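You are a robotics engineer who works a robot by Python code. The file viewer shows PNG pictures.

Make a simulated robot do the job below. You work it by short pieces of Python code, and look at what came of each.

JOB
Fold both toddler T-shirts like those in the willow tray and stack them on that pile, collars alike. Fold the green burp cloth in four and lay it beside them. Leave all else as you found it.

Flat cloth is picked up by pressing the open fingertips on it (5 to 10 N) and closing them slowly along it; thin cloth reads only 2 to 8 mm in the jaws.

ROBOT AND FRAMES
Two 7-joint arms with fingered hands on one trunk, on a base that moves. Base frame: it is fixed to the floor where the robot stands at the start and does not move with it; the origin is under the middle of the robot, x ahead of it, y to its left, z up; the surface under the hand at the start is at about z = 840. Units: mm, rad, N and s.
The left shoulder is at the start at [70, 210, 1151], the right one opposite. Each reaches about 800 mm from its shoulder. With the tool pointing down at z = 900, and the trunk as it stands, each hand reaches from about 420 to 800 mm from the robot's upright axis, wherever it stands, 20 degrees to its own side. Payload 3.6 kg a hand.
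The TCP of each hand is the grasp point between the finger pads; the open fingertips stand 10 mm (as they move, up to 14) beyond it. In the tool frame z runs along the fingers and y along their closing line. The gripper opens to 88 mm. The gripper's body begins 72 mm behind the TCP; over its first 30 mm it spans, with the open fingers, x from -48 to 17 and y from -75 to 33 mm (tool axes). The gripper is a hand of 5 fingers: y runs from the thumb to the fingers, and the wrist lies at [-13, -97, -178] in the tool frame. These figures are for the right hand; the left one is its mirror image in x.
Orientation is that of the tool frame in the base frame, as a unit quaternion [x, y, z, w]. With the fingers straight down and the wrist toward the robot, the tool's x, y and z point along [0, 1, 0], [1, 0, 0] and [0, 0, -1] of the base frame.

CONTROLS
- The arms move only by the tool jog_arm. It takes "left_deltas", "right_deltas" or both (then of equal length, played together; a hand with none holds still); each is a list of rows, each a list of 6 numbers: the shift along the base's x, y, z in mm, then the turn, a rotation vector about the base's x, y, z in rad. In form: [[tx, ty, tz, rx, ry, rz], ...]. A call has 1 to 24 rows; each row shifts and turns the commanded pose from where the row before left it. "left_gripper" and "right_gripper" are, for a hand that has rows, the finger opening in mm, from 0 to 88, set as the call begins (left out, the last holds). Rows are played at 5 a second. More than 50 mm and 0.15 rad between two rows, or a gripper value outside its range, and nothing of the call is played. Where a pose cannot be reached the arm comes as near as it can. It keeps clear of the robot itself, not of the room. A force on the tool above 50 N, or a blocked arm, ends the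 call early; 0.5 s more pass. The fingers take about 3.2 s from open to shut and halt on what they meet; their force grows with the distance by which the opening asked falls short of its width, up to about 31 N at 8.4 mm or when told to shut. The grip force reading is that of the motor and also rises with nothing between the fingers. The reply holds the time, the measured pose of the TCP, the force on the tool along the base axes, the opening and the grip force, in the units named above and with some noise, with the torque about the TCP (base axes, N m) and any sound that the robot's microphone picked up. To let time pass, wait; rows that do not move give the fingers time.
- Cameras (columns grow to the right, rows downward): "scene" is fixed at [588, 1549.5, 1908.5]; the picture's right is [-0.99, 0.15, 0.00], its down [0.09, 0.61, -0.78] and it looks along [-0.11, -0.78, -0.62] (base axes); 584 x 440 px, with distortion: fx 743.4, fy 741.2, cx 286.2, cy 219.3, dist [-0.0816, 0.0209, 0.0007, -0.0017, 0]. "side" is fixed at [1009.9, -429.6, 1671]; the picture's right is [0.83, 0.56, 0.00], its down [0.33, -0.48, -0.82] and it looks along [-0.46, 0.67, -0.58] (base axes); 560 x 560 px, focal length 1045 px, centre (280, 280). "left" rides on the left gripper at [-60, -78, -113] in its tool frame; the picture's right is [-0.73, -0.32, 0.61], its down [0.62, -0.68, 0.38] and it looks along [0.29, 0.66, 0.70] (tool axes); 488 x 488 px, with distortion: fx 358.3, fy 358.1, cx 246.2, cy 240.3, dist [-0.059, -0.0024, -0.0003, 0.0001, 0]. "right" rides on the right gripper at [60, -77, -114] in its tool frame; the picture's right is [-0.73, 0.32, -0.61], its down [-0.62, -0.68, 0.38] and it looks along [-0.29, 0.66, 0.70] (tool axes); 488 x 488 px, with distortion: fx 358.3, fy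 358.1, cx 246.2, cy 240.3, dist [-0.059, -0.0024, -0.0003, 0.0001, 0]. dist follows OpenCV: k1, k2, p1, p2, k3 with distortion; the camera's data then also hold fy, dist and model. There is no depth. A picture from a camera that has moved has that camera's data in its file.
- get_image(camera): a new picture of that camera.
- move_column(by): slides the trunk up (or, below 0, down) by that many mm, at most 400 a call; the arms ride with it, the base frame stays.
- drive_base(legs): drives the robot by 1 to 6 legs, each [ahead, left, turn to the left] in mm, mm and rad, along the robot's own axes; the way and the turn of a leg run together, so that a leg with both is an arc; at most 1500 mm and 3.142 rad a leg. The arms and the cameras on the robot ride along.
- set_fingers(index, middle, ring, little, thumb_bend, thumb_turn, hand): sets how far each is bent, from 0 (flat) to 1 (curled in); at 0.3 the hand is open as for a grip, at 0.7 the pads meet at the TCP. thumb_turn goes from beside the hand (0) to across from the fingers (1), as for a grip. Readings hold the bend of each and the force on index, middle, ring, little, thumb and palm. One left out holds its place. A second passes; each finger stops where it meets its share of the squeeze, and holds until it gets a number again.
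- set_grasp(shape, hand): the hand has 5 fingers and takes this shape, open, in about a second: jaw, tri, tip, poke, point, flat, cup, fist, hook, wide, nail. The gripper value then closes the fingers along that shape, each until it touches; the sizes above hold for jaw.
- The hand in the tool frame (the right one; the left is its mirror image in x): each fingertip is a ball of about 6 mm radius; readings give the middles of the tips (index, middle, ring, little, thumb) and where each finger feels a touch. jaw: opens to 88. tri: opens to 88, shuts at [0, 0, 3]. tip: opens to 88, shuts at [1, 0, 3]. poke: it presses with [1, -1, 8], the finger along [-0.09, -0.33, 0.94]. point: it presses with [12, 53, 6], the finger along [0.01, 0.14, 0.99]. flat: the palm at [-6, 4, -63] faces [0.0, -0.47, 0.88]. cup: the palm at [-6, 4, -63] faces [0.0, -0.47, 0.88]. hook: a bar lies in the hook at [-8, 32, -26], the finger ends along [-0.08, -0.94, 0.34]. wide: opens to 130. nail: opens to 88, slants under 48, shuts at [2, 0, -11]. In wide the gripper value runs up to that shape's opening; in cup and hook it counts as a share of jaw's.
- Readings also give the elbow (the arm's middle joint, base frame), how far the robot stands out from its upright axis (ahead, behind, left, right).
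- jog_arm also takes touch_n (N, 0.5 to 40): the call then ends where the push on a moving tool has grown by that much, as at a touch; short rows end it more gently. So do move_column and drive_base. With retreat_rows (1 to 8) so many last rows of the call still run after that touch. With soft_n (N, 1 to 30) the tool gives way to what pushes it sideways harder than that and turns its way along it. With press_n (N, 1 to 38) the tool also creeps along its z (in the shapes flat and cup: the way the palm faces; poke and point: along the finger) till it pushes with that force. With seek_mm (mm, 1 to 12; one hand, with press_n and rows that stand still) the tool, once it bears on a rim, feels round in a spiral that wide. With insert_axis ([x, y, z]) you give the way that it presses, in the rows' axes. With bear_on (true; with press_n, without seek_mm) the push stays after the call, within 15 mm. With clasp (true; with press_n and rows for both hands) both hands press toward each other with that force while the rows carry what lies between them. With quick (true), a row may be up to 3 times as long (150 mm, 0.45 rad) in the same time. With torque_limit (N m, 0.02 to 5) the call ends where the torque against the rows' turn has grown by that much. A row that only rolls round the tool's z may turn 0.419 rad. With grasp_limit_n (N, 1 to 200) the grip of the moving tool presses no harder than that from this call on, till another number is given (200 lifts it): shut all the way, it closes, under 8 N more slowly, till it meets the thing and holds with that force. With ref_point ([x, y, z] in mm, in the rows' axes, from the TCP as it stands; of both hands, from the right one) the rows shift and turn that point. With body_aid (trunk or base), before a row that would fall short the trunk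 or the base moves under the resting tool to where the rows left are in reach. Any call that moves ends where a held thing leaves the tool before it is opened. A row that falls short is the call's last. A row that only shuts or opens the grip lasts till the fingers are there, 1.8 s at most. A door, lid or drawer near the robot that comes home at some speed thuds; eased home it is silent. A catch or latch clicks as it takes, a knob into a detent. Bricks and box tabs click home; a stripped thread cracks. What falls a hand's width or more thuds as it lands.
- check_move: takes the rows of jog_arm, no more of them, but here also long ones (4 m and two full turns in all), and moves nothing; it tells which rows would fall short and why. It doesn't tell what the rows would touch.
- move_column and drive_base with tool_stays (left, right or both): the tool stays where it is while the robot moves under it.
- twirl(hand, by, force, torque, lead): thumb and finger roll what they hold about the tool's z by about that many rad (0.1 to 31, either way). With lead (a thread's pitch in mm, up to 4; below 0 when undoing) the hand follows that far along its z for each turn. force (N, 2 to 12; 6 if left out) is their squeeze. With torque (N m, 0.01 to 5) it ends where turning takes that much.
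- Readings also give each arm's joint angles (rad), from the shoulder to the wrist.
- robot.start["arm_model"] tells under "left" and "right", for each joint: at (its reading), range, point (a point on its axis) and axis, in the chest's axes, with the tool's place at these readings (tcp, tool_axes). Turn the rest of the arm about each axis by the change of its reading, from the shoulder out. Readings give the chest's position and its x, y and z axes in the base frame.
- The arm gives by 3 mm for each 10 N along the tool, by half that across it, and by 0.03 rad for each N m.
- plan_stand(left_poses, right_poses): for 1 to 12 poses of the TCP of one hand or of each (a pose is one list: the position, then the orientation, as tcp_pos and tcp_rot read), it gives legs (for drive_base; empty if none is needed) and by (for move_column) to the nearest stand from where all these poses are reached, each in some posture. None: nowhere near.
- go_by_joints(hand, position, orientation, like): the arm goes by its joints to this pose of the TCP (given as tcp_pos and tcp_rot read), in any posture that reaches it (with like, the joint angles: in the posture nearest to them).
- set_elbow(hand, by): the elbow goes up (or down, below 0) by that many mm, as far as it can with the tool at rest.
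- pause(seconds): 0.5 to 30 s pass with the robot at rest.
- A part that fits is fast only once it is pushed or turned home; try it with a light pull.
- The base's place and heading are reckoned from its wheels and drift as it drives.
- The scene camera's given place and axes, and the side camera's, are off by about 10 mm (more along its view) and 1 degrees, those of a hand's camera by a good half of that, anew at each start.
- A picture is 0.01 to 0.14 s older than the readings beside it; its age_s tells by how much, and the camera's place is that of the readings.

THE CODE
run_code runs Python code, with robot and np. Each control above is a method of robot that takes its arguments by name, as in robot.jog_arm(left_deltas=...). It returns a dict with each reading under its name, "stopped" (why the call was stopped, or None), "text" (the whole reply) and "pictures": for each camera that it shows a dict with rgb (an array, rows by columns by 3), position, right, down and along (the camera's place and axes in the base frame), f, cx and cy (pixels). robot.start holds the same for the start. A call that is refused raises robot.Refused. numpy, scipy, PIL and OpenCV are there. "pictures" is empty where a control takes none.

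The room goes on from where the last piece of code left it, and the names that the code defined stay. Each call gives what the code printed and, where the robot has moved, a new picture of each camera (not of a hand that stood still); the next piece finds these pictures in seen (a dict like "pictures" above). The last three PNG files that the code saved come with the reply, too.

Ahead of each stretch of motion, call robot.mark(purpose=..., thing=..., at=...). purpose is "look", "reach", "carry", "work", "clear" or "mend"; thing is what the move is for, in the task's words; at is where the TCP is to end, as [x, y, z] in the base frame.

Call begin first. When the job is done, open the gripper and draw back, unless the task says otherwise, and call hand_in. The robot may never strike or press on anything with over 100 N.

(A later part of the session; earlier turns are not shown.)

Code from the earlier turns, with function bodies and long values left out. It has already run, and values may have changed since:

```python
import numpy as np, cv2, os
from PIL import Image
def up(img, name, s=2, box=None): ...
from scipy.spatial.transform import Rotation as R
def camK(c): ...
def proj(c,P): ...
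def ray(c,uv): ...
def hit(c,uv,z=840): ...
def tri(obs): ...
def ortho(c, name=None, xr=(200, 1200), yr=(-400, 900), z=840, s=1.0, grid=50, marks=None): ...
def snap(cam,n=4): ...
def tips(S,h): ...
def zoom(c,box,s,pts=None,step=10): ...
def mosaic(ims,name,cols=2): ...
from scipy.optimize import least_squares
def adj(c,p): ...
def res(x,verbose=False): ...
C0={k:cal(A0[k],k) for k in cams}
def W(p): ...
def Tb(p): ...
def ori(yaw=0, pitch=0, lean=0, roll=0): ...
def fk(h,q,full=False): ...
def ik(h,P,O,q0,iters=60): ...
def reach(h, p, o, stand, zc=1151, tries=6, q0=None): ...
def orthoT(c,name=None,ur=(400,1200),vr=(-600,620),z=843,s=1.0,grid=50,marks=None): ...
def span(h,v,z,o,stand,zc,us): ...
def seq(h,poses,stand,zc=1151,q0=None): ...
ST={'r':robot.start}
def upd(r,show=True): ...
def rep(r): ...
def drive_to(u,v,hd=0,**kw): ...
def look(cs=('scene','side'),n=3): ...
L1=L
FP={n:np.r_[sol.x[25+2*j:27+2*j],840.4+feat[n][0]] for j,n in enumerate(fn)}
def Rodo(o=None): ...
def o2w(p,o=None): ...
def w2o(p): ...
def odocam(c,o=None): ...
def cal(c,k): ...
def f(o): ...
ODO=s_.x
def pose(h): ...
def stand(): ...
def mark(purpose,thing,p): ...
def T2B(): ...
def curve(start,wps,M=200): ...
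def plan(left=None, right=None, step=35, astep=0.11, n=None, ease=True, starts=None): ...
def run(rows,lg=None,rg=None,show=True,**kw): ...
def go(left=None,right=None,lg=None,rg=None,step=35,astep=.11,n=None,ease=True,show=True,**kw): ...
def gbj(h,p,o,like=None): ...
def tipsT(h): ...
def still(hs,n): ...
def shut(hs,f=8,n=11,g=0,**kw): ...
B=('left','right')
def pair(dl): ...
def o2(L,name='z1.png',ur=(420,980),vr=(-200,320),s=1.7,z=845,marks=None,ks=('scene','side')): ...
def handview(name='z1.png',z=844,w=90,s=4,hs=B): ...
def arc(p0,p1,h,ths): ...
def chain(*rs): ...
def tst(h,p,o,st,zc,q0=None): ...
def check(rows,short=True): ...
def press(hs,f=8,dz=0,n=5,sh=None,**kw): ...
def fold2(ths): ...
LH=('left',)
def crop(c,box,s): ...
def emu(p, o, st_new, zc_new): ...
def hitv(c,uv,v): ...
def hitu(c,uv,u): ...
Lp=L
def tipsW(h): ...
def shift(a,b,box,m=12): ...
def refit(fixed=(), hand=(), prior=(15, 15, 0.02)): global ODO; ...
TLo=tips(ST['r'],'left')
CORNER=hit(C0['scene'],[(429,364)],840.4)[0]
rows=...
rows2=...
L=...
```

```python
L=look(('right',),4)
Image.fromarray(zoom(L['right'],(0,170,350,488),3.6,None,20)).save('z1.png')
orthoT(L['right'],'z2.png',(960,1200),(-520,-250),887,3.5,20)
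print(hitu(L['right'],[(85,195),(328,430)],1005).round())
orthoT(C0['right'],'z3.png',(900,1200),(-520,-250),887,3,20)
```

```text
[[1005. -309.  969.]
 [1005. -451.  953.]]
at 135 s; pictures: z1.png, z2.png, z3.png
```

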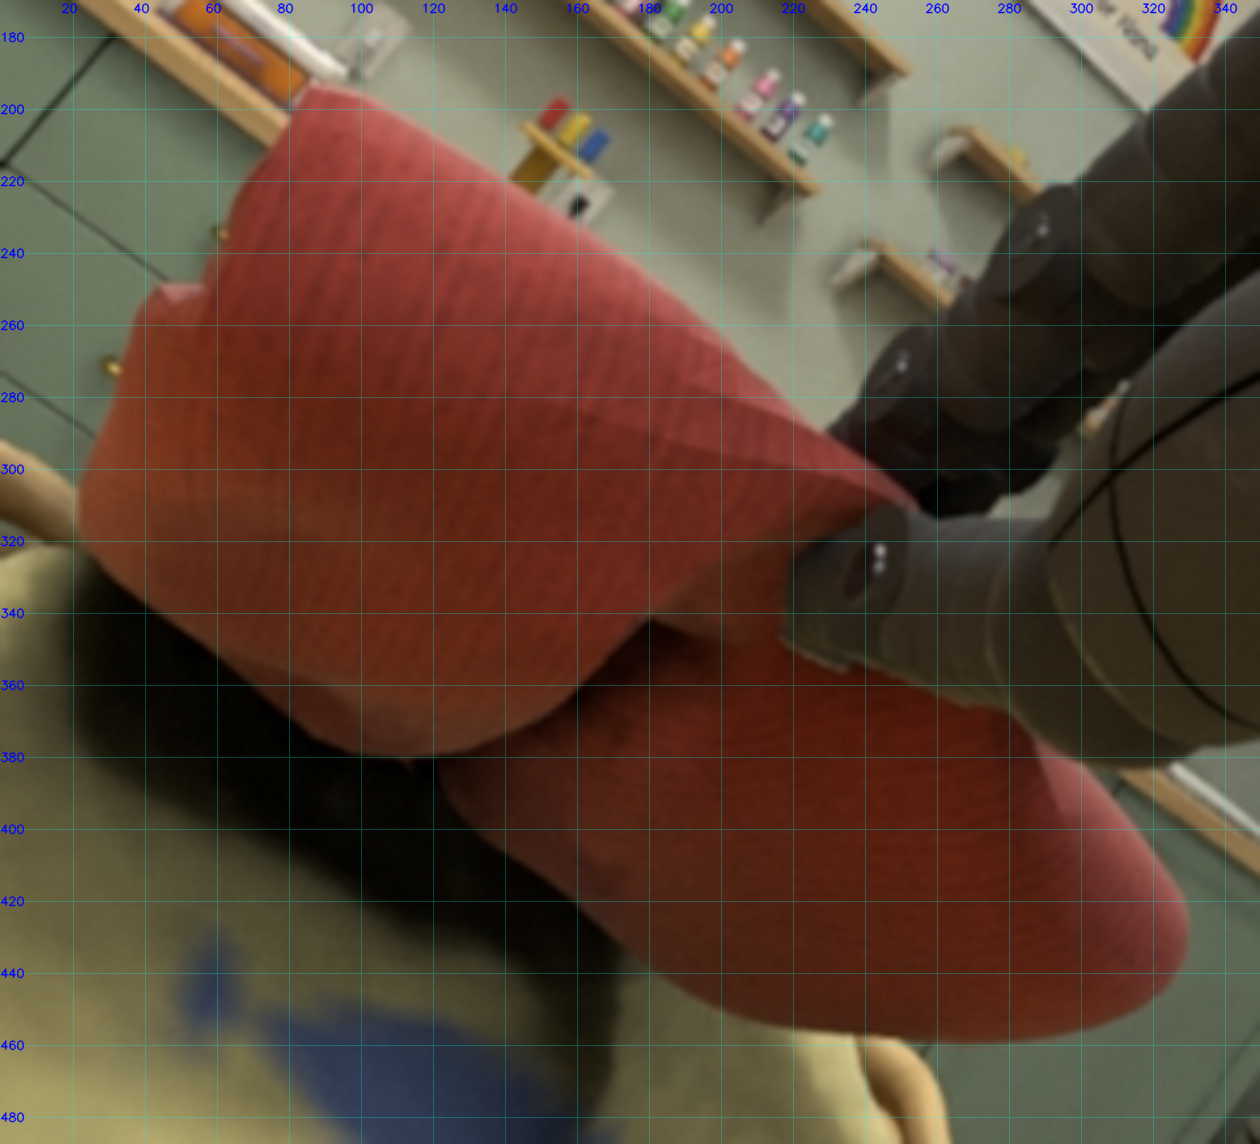

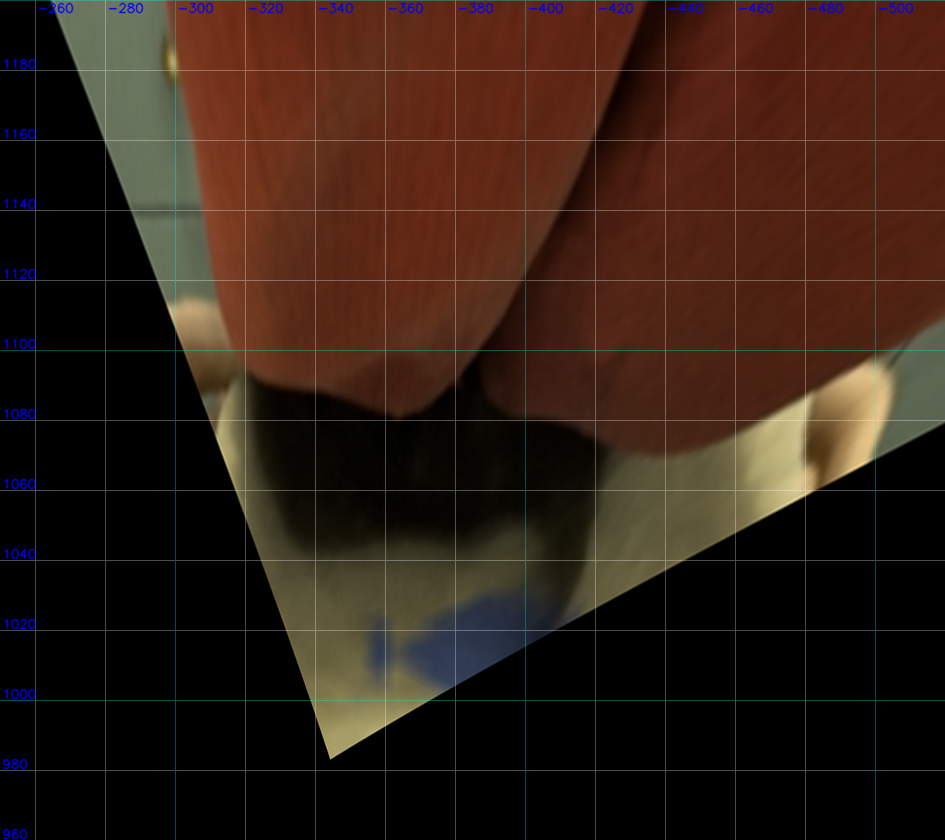

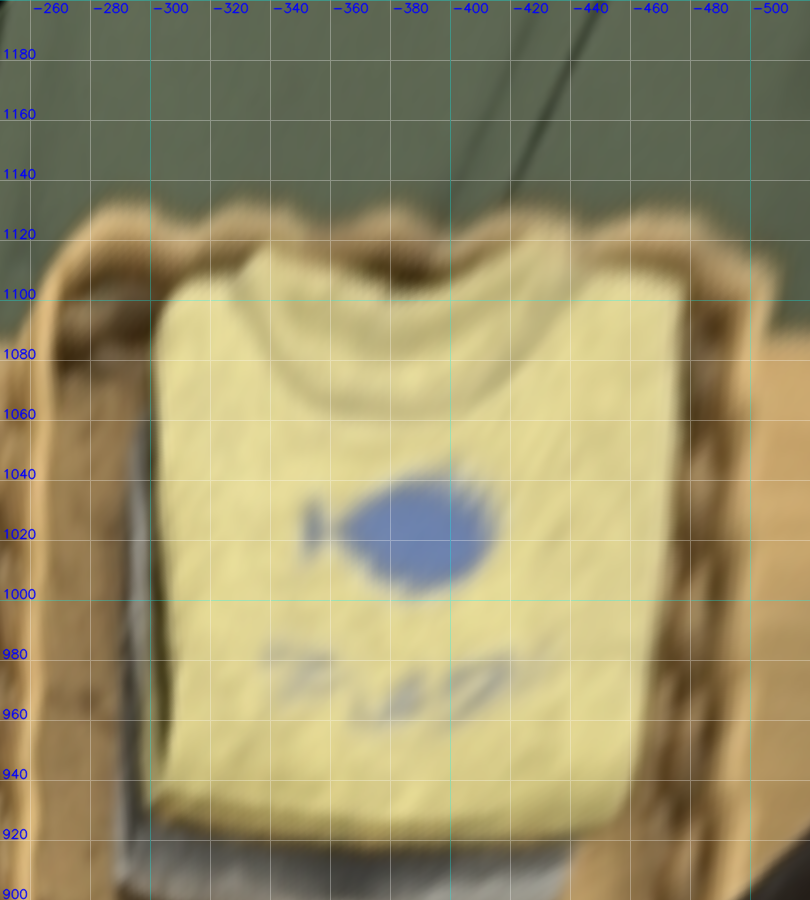

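```python
r=go(right=[([968,-389,938],ori(-1,50)),([941,-390,910],ori(-1,45))],step=14)
L=look(('scene',),3); Image.fromarray(zoom(L['scene'],(0,110,110,220),8)).save('z1.png')
```

```text
t 137.1 stopped: None stand [ 143.2 -337.5   74.3] chest z 1131.1
  left [  12.3  125.6 1029.6] y [ 0.75  0.66 -0.  ] z [-0.01 -0.   -1.  ] open 25.7 grip 0.1 F [-0.4 -1.3  0.1] ff [0.1, 0.0, 0.0, 0.1, 0.0, 0.0] q [ 2.01  1.48 -1.74  2.32  1.6  -1.13  0.31]
  right [ 940.6 -390.   910.7] y [ 0.71 -0.02  0.71] z [ 0.71 -0.01 -0.71] open 0.0 grip 14.4 F [ 2.6 -0.3  1.7] ff [0.1, 0.0, 0.0, 0.0, 0.0, 0.0] q [ 1.97  2.45 -2.11  1.79 -0.36 -0.76  1.7 ]
at 137 s; pictures: scene, right, side, z1.png
```

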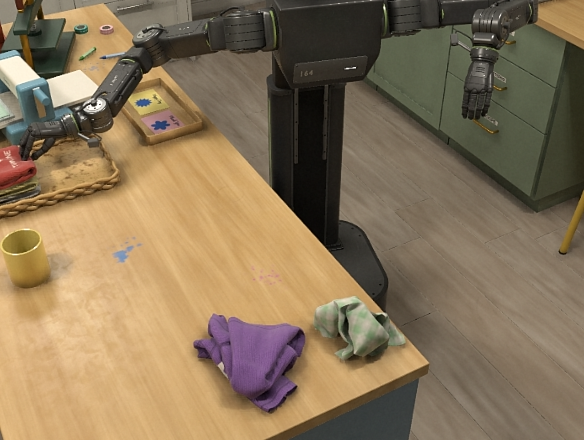

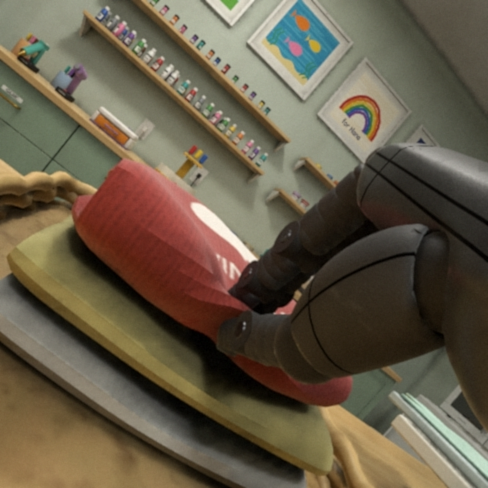

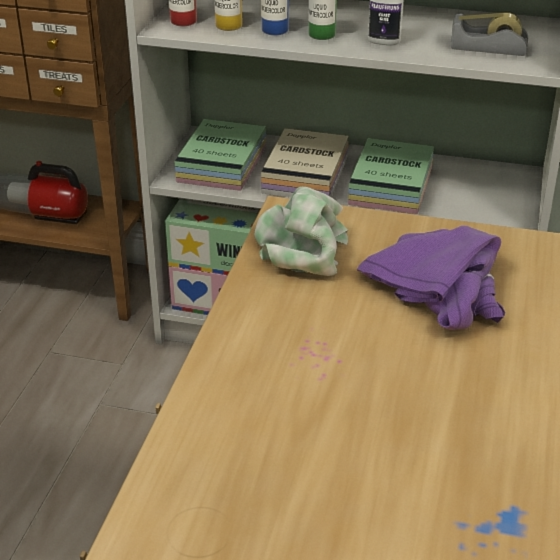

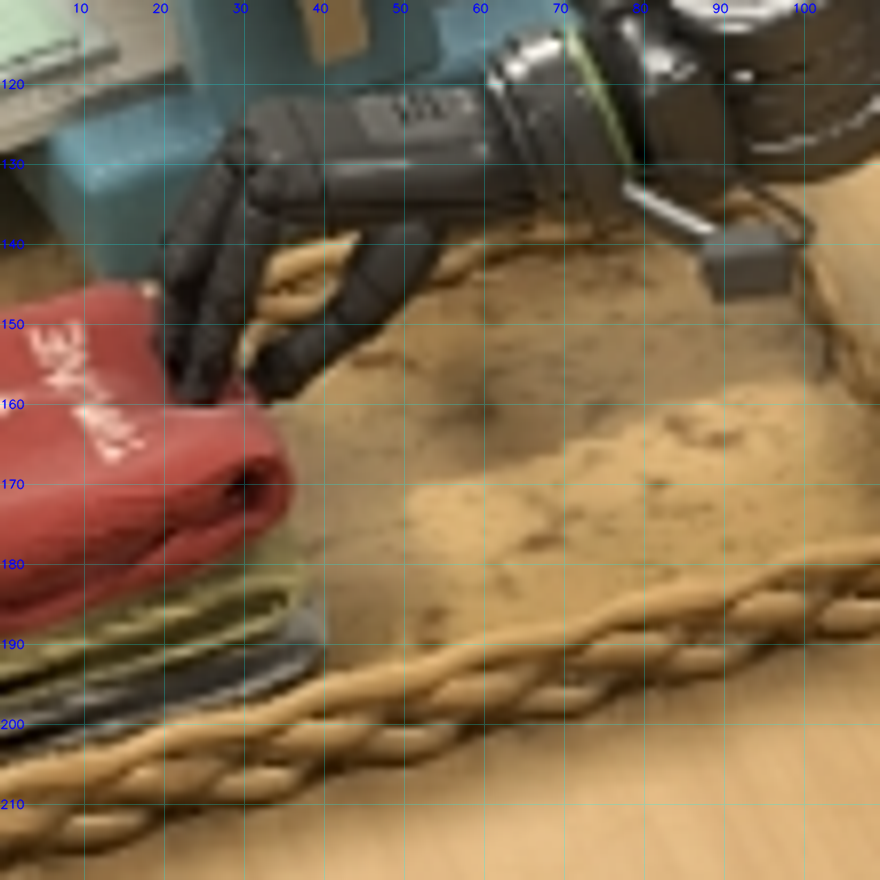

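```python
mark('clear','folded red T-shirt',[860,-400,1050])
a=plan(right=[([936,-390,911],ori(-1,45))],n=5,ease=False)
b=plan(right=[([912,-390,925],ori(-1,42)),([875,-395,990],ori(-1,22)),([860,-400,1050],ori(0,5))],step=28,starts={'right':([936,-390,911],ori(-1,45))})
if check(chain(a,b)):
    run(a,rg=30,show=False); r=run(b)
    L=look(('right','scene'),4)
    orthoT(L['right'],'z1.png',(880,1180),(-530,-230),910,3,20); Image.fromarray(zoom(L['scene'],(0,110,110,220),8)).save('z2.png')
```

```text
rows 15 every row is in reach
t 141.1 stopped: None stand [ 143.2 -337.5   74.3] chest z 1131.5
  left [  12.2  125.6 1029.5] y [ 0.75  0.66 -0.  ] z [-0.01 -0.   -1.  ] open 25.7 grip 0.0 F [ 0.  -0.4  0.1] ff [0.1, 0.1, 0.0, 0.0, 0.0, 0.0] q [ 2.01  1.48 -1.74  2.32  1.6  -1.13  0.31]
  right [ 859.  -399.  1049.3] y [1.   0.   0.08] z [ 0.08  0.   -1.  ] open 31.2 grip 0.0 F [-0.3  0.1  0.6] ff [0.0, 0.1, 0.0, 0.0, 0.0, 0.1] q [ 0.94  2.55 -1.31  1.88  1.44 -0.78  0.94]
at 141 s; pictures: scene, right, side, z1.png, z2.png
```

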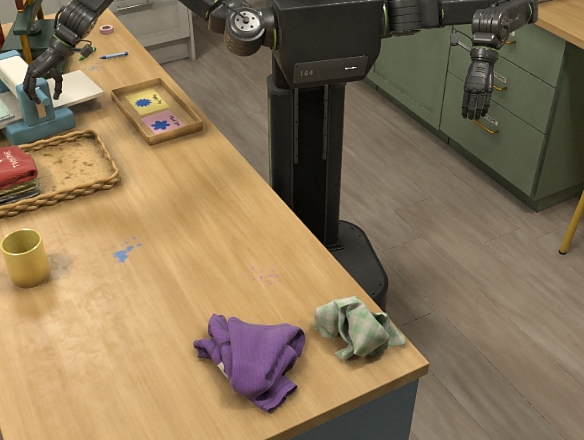

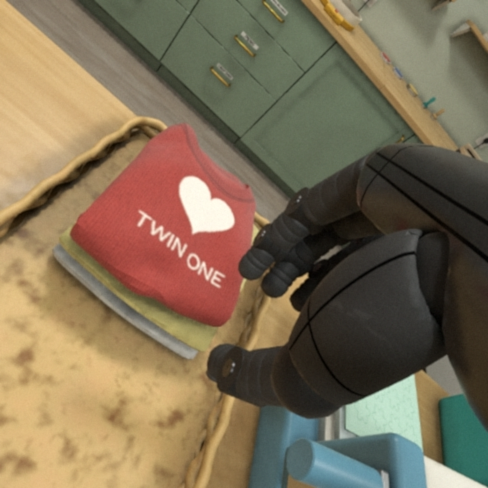

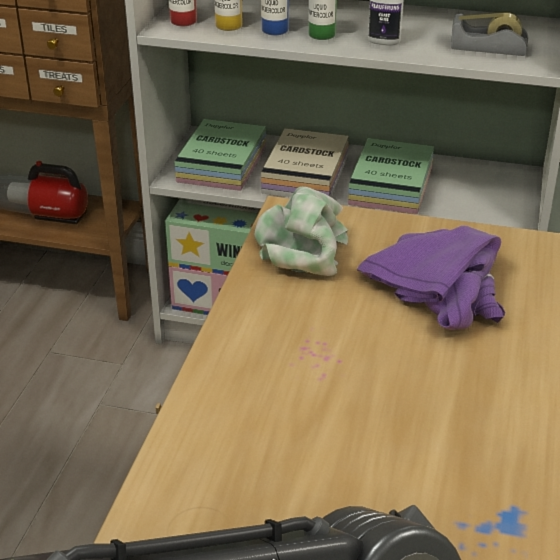

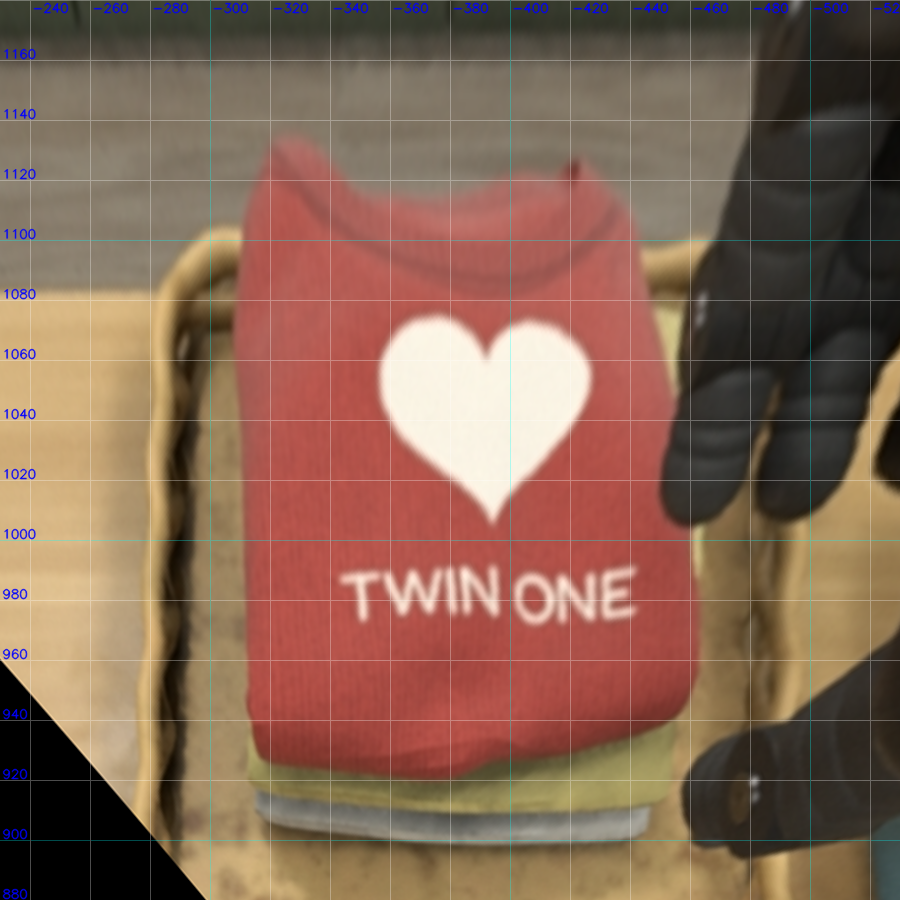

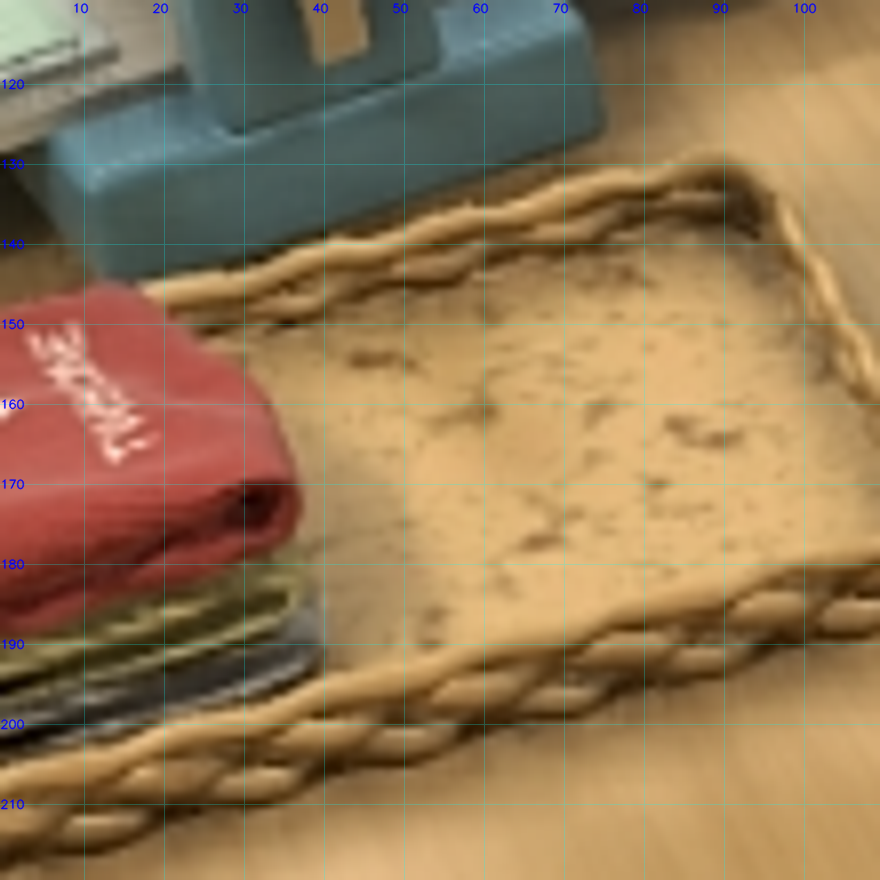

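```python
RED1=L
L=look(('scene','side'),8)
Image.fromarray(zoom(L['scene'],(185,305,315,420),10)).save('z1.png')
Image.fromarray(zoom(L['side'],(350,215,515,340),8.5)).save('z2.png')
Image.fromarray(zoom(L1['left'],(215,80,385,275),6.5)).save('z3.png')
LP=L
```

```text
at 141 s; pictures: z1.png, z2.png, z3.png
```

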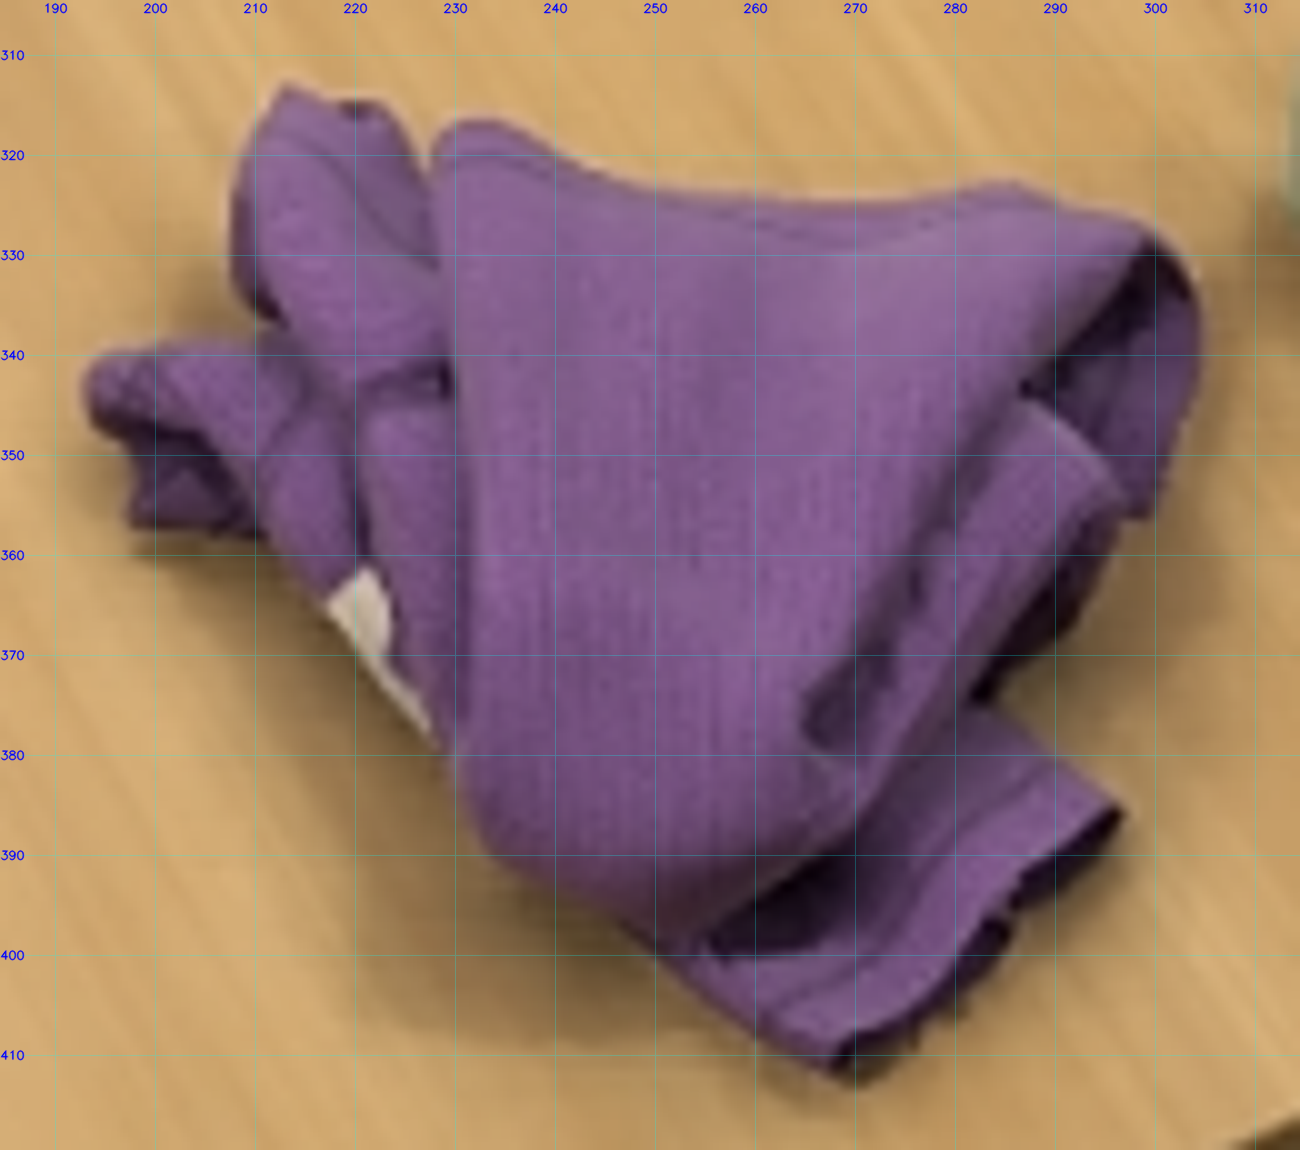

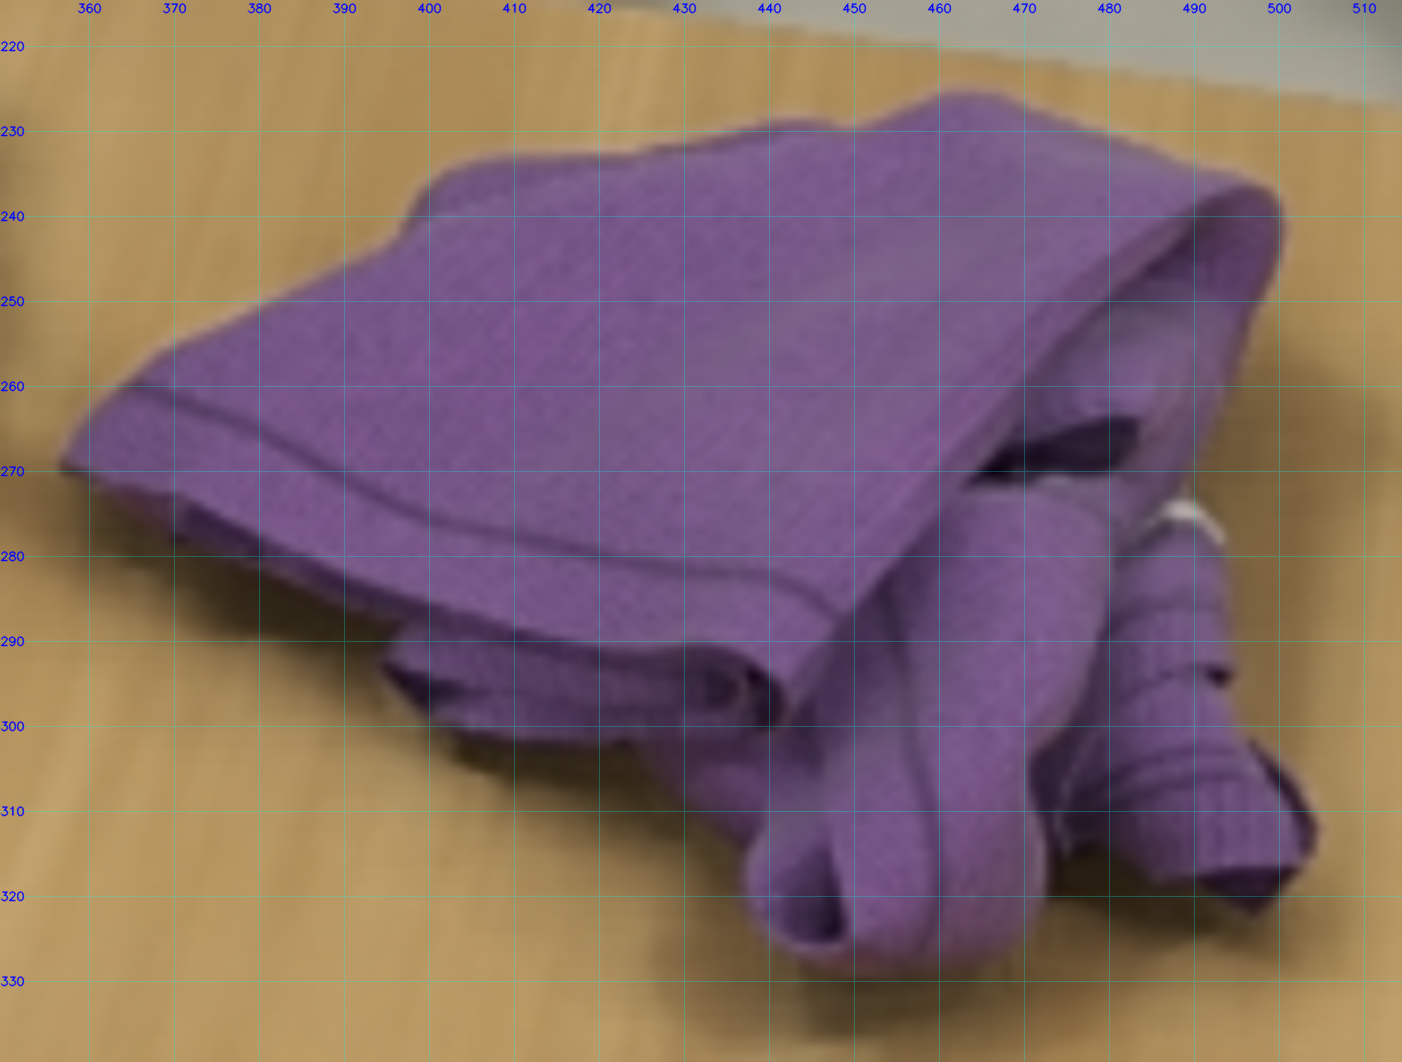

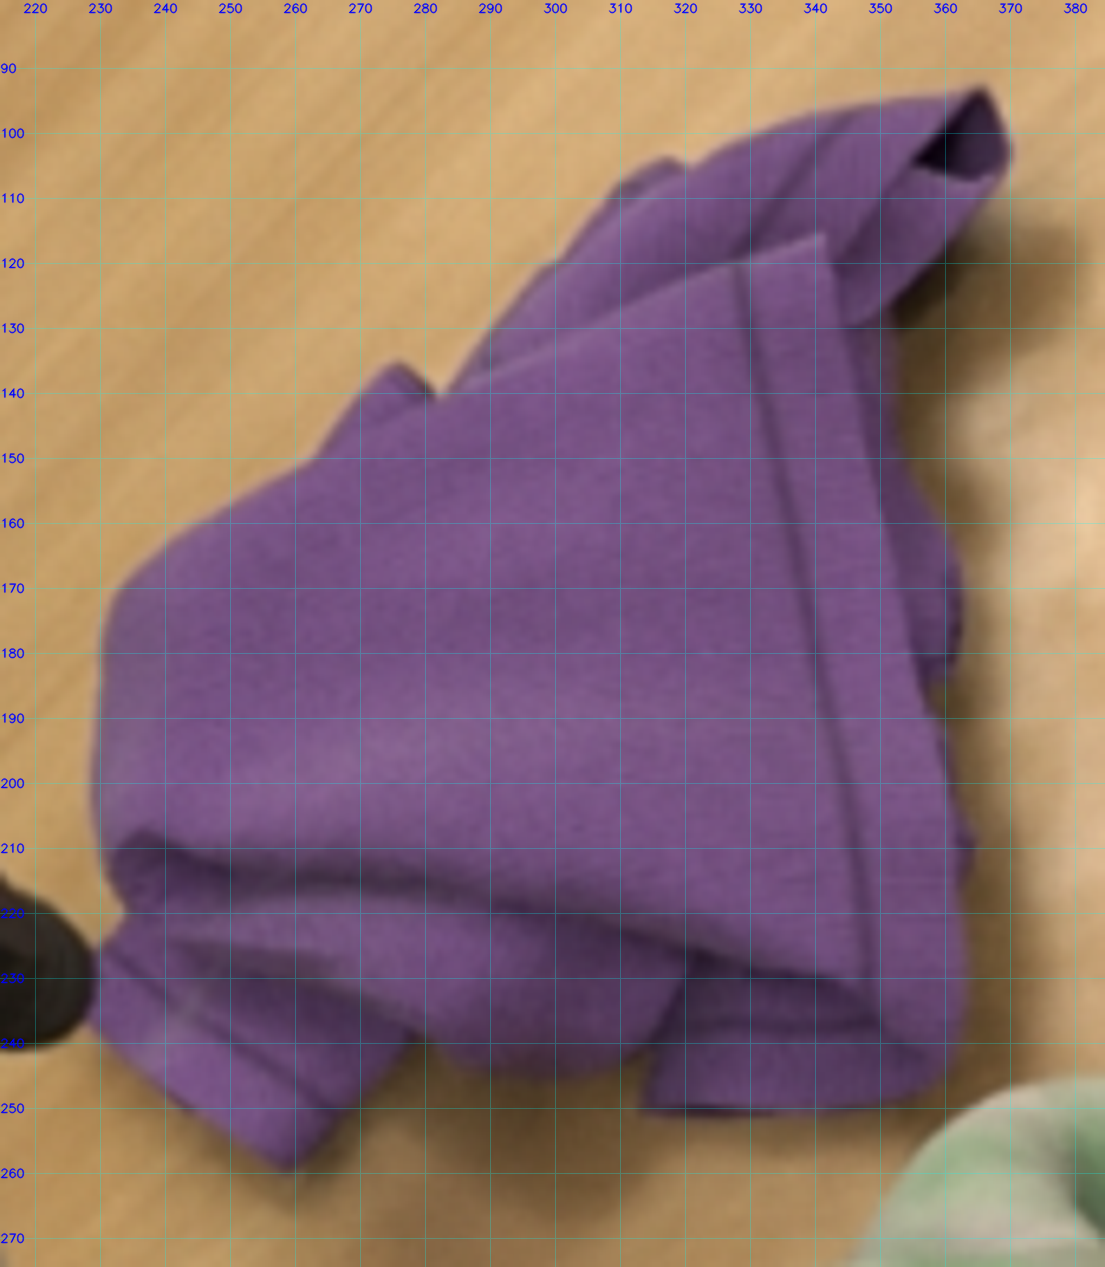

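```python
S_,D_,Lf=LP['scene'],LP['side'],None
# left picture of t=6 s, with the odometry of that time
Lf=odocam(L1['left'],np.array([-4.6288,0.3899,0.002217]))
def T3(*obs):
    p,e=tri(list(obs)); return Tb(p).round().tolist(),e
print('hem far fold',T3((S_,(229,317)),(D_,(442,297)),(Lf,(341.5,115.5))))
print('hem near fold',T3((S_,(299,328)),(D_,(357,269)),(Lf,(361,240))))
print('corner B',T3((S_,(298.5,356)),(Lf,(313,250.5))))
print('corner A?',T3((D_,(395,293)),(Lf,(358,185))))
print('cuff1 tip',T3((S_,(213,313)),(D_,(448,325)),(Lf,(366,93))))
print('cuff2 a',T3((S_,(297,385)),(Lf,(259,259))),'cuff2 b',T3((S_,(268,411)),(Lf,(228,236))))
print('top bend',T3((S_,(233,388)),(D_,(499,238)),(Lf,(233,170))))
print('collar',T3((S_,(194,344)),(D_,(502,313))))
print('hem mid',T3((S_,(263,325)),(D_,(397,286)),(Lf,(355,182))))
```

```text
hem far fold ([736.0, 315.0, 880.0], [1.9, 2.1, 1.8])
hem near fold ([617.0, 387.0, 853.0], [4.4, 0.9, 4.1])
corner B ([651.0, 437.0, 843.0], [0.9, 0.9])
corner A? ([674.0, 354.0, 846.0], [1.0, 1.0])
cuff1 tip ([751.0, 276.0, 866.0], [0.4, 1.7, 1.6])
cuff2 a ([690.0, 497.0, 847.0], [0.1, 0.1]) cuff2 b ([761.0, 521.0, 845.0], [0.9, 0.9])
top bend ([802.0, 462.0, 881.0], [7.4, 3.7, 8.3])
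collar ([814.0, 325.0, 858.0], [0.1, 0.1])
hem mid ([676.0, 352.0, 858.0], [5.4, 0.7, 5.2])
at 141 s; pictures: none, as the robot has not moved
```

```python
def rob2T(p,st=None):
    st=st or stand(); return R.from_euler('z',st[2],degrees=True).apply([p[0],p[1],0])+[st[0],st[1],p[2]]
hd=stand()[2]
mark('clear','folded red T-shirt',rob2T([480,-260,1070]))
rows=plan(right=[(rob2T([380,-520,1070]),ori(hd-25)),(rob2T([490,-260,1070]),ori(hd+25))],step=42,astep=.13)
if check(rows):
    r=run(rows)
    mark('reach','purple T-shirt',[650,425,851])
    r=drive_to(174,40,0)
```

```text
rows 17 every row is in reach
t 145.2 stopped: None stand [ 143.2 -337.5   74.3] chest z 1131.1
  left [  11.9  126.3 1029.4] y [ 0.75  0.66 -0.  ] z [-0.01 -0.   -1.  ] open 25.7 grip 0.1 F [ 0.1 -0.3 -0.2] ff [0.0, 0.0, 0.0, 0.0, 0.1, 0.1] q [ 2.02  1.48 -1.74  2.32  1.6  -1.13  0.31]
  right [ 526.2   64.4 1070.5] y [-0.16  0.99 -0.  ] z [-0. -0. -1.] open 31.2 grip 0.1 F [-0.1  0.4  0.5] ff [0.0, 0.0, 0.1, 0.0, 0.1, 0.0] q [-0.38  2.12  0.5   2.02  1.88 -0.79  0.29]
t 149.2 stopped: None stand [172.8  54.   -0.3] chest z 1131.1
  left [ 585.6  299.8 1029. ] y [ 0.84 -0.55 -0.01] z [-0.    0.01 -1.  ] open 25.7 grip 0.0 F [-0.1 -0.1  0. ] ff [0.1, 0.0, 0.0, 0.0, 0.0, 0.1] q [ 2.01  1.48 -1.74  2.32  1.6  -1.13  0.31]
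  right [ 661.7 -212.2 1069.6] y [ 0.91  0.42 -0.  ] z [-0.  0. -1.] open 31.2 grip 0.0 F [-0.3  0.6  0.2] ff [0.1, 0.0, 0.0, 0.0, 0.1, 0.0] q [-0.38  2.12  0.5   2.02  1.88 -0.78  0.29]
at 149 s; pictures: scene, right, left, side
```

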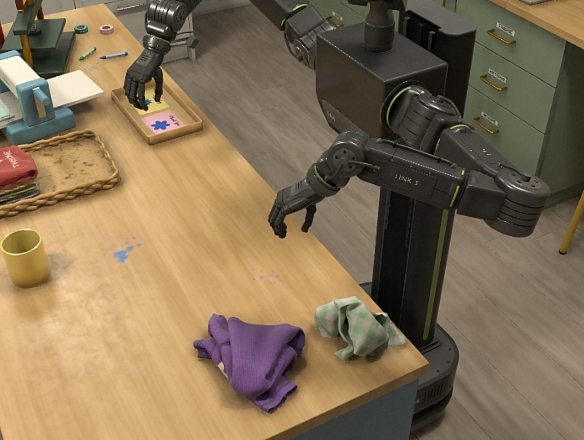

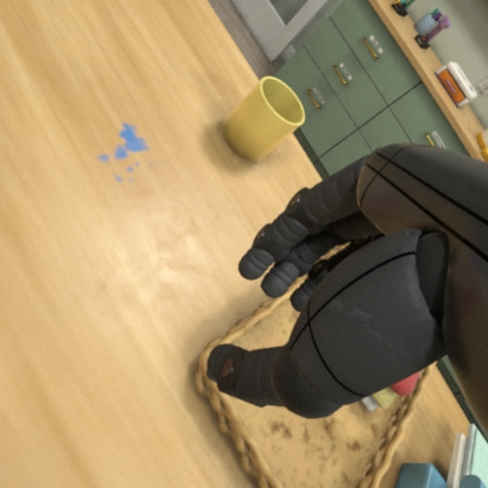

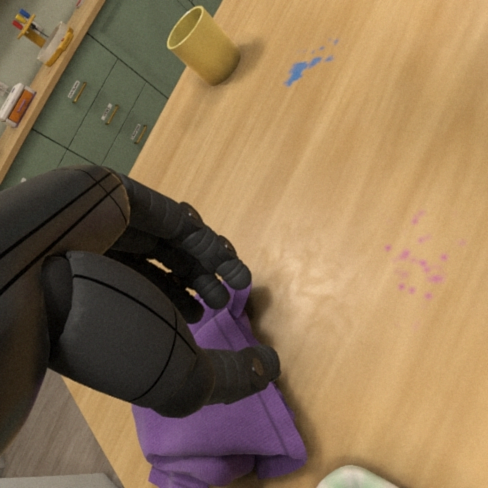

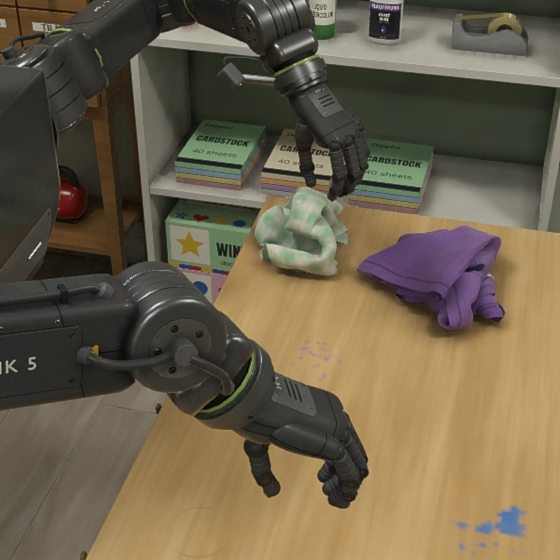

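```python
def blue(c,guess=None):
    im=c['rgb'].astype(int); m=((im[...,2]-im[...,0])>-5)&(im[...,2]>110)
    if guess is not None:
        g=proj(c,guess)[0]; yy,xx=np.mgrid[:m.shape[0],:m.shape[1]]; m&=((xx-g[0])**2+(yy-g[1])**2<35**2)
    n,lab,st_,cen=cv2.connectedComponentsWithStats(m.astype(np.uint8))
    if n<2: return None
    k=1+np.argmax(st_[1:,4]); return cen[k],st_[k,4]
def pink(c,P):
    im=cv2.GaussianBlur(c['rgb'].astype(np.float32),(0,0),1.2); s=im[...,2]/im[...,1].clip(1)
    g=proj(c,P)[0]; return g
L=look(('scene','side','left','right'),3)
g=W([855,-30,840.4]); 
bs=blue(L['side'],g); bc=blue(L['scene'],g); print(bs,bc,Tb(hit(L['side'],bs[0],840.4)),Tb(hit(L['scene'],bc[0],840.4)))
BLUE=(hit(L['side'],bs[0],840.4)[0]+hit(L['scene'],bc[0],840.4)[0])/2
for h in B: print(h,blue(L[h],BLUE),proj(L[h],BLUE))
DOTS=np.array([FP['dot1'],FP['dot2'],FP['dot3']])
Image.fromarray(zoom(L['left'],(370,200,470,310),7,proj(L['left'],DOTS))).save('z1.png')
```

```text
(array([509.05315615, 522.96677741]), np.int32(602)) (array([120.93548387, 255.38709677]), np.int32(93)) [[842.09349987  -7.41339942 840.4       ]] [[842.79741118  -5.57328108 840.4       ]]
left (array([299.86458333,  69.85416667]), np.int32(288)) [[296.44893787  73.06228425]]
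right (array([129.19746377, 142.20471014]), np.int32(552)) [[133.15899722 140.29474448]]
at 149 s; pictures: z1.png
```

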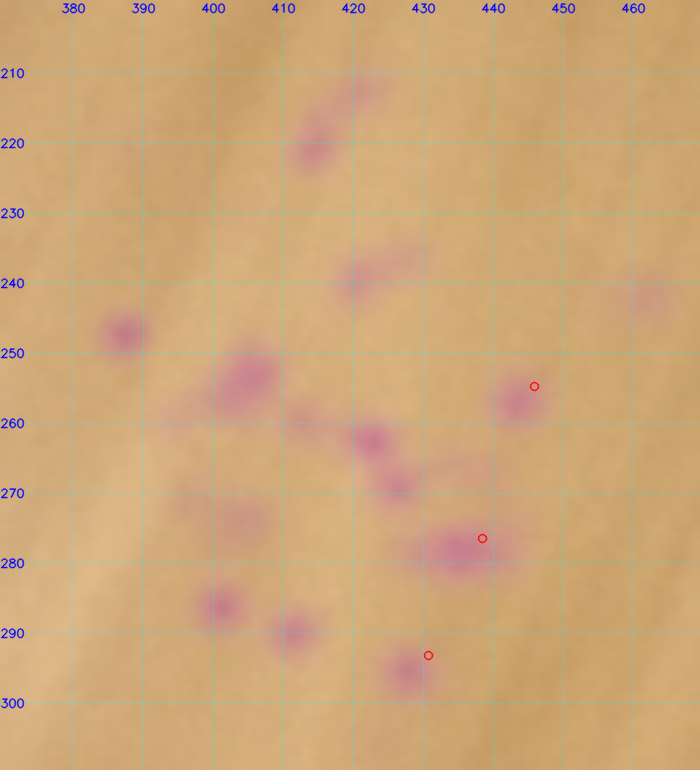

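```python
refit([],[(L['left'],DOTS[0],(435.5,278.3)),(L['left'],DOTS[1],(427.8,295.2)),(L['left'],DOTS[2],(443.5,256.6)),(L['right'],BLUE,(129.2,142.2))])
oL=ori(-30)
rows=plan(left=[([622,405,950],ori(-31)),([640,432,900],oL)],step=35)
if check(rows):
    r=run(rows,lg=30); handview(z=846,hs=LH,w=100)
```

```text
ODO [ 0.4592 -8.3522  0.0269] [ 0.4  0.3  0.1  0.2  0.3  0.4  1.9 -0.   0.4 -0.5  0.9] stand [174.7  44.6   0.7]
rows 8 every row is in reach
t 151.4 stopped: None stand [174.7  44.6   0.7] chest z 1131.1
  left [638.8 432.2 899.8] y [ 0.86 -0.5  -0.  ] z [-0.  0. -1.] open 29.2 grip 0.1 F [ 0.3 -0.2  0.6] ff [0.1, 0.1, 0.1, 0.1, 0.0, 0.0] q [ 1.72  1.54 -1.89  1.88  1.69 -0.78 -0.27]
  right [ 667.8 -212.9 1070. ] y [ 0.9   0.43 -0.  ] z [-0.  0. -1.] open 31.2 grip 0.0 F [-0.1  0.1  0.4] ff [0.0, 0.0, 0.0, 0.0, 0.1, 0.0] q [-0.38  2.12  0.5   2.02  1.88 -0.78  0.3 ]
at 151 s; pictures: scene, left, side, z1.png
```

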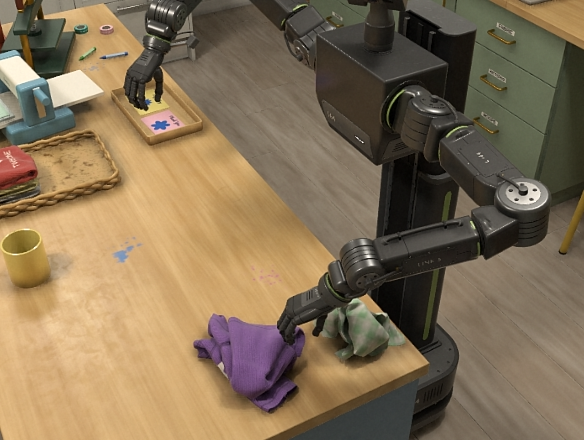

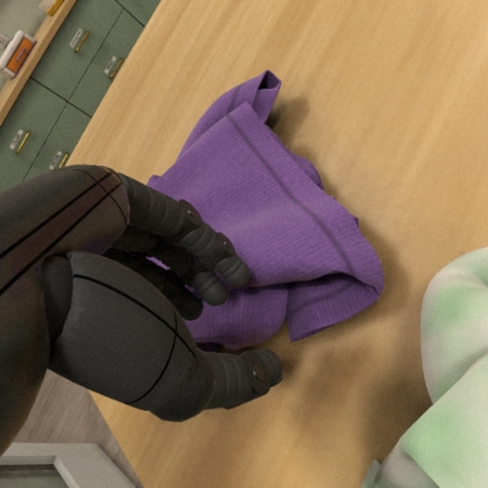

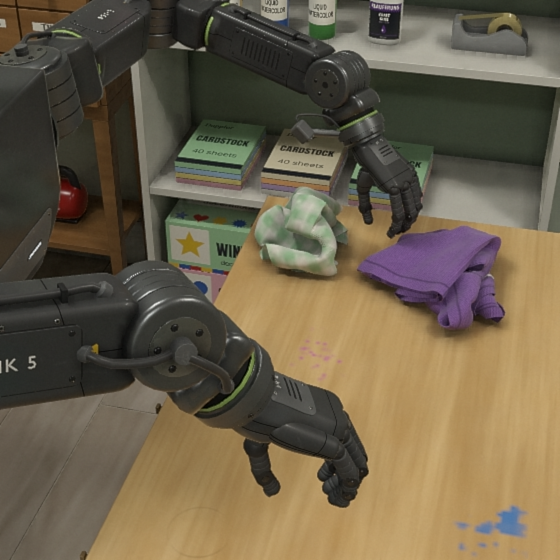

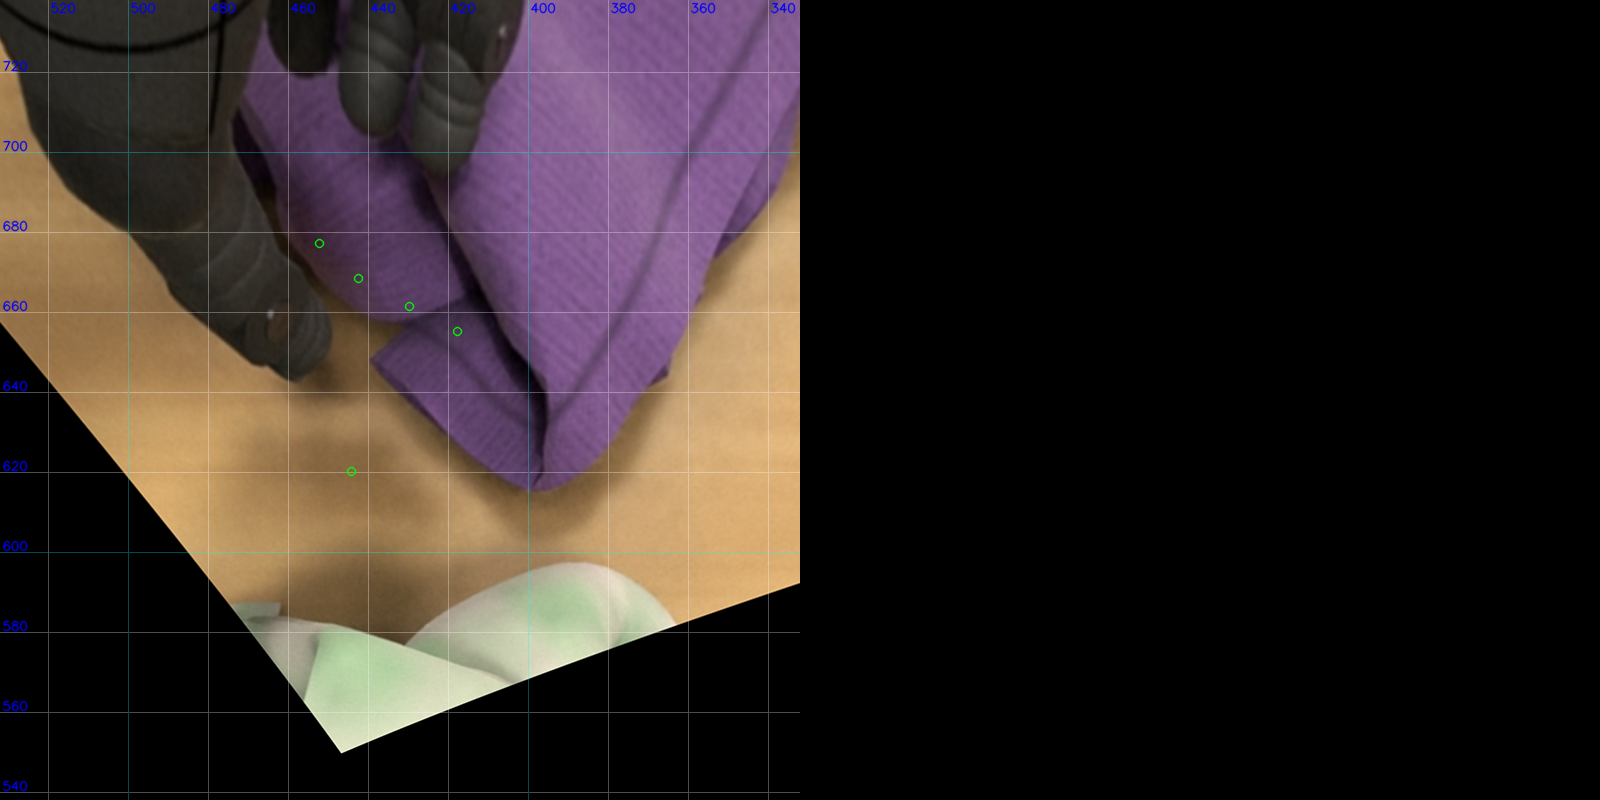

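```python
oL=ori(-40)
r=go(left=[([626,435,872],oL),([625,436,859],oL),([640,423.5,857],oL)],step=14,lg=24,show=False)
r=press(LH,7,3,5)
r=shut(LH,7,6,grasp_limit_n=14)
```

```text
t 154.9 stopped: None stand [174.7  44.6   0.7] chest z 1131.1
  left [641.  422.4 850.8] y [ 0.77 -0.64  0.01] z [ 0.01 -0.01 -1.  ] open 23.4 grip 0.0 F [-0.1 -0.4  7.1] ff [0.0, 0.1, 0.0, 0.0, 0.0, 0.0] q [ 1.6   1.47 -1.93  1.78  1.88 -0.66 -0.61]
  right [ 667.5 -213.6 1069.8] y [0.9  0.43 0.  ] z [-0.  0. -1.] open 31.2 grip 0.1 F [0.2 0.1 0.7] ff [0.0, 0.1, 0.1, 0.0, 0.1, 0.0] q [-0.38  2.12  0.5   2.02  1.88 -0.78  0.29]
t 158.1 stopped: None stand [174.6  44.6   0.7] chest z 1131.1
  left [640.8 422.2 850.6] y [ 0.77 -0.64  0.01] z [ 0.01 -0.   -1.  ] open 0.0 grip 13.6 F [-1.   0.2  8.1] ff [0.0, 0.0, 0.1, 0.0, 0.0, 0.0] q [ 1.6   1.46 -1.93  1.78  1.87 -0.66 -0.6 ]
  right [ 667.4 -213.6 1070. ] y [0.9  0.43 0.  ] z [-0.  0. -1.] open 31.2 grip 0.0 F [0.1 0.4 0.5] ff [0.0, 0.1, 0.0, 0.0, 0.0, 0.0] q [-0.38  2.12  0.5   2.02  1.88 -0.78  0.29]
at 158 s; pictures: scene, left, side
```

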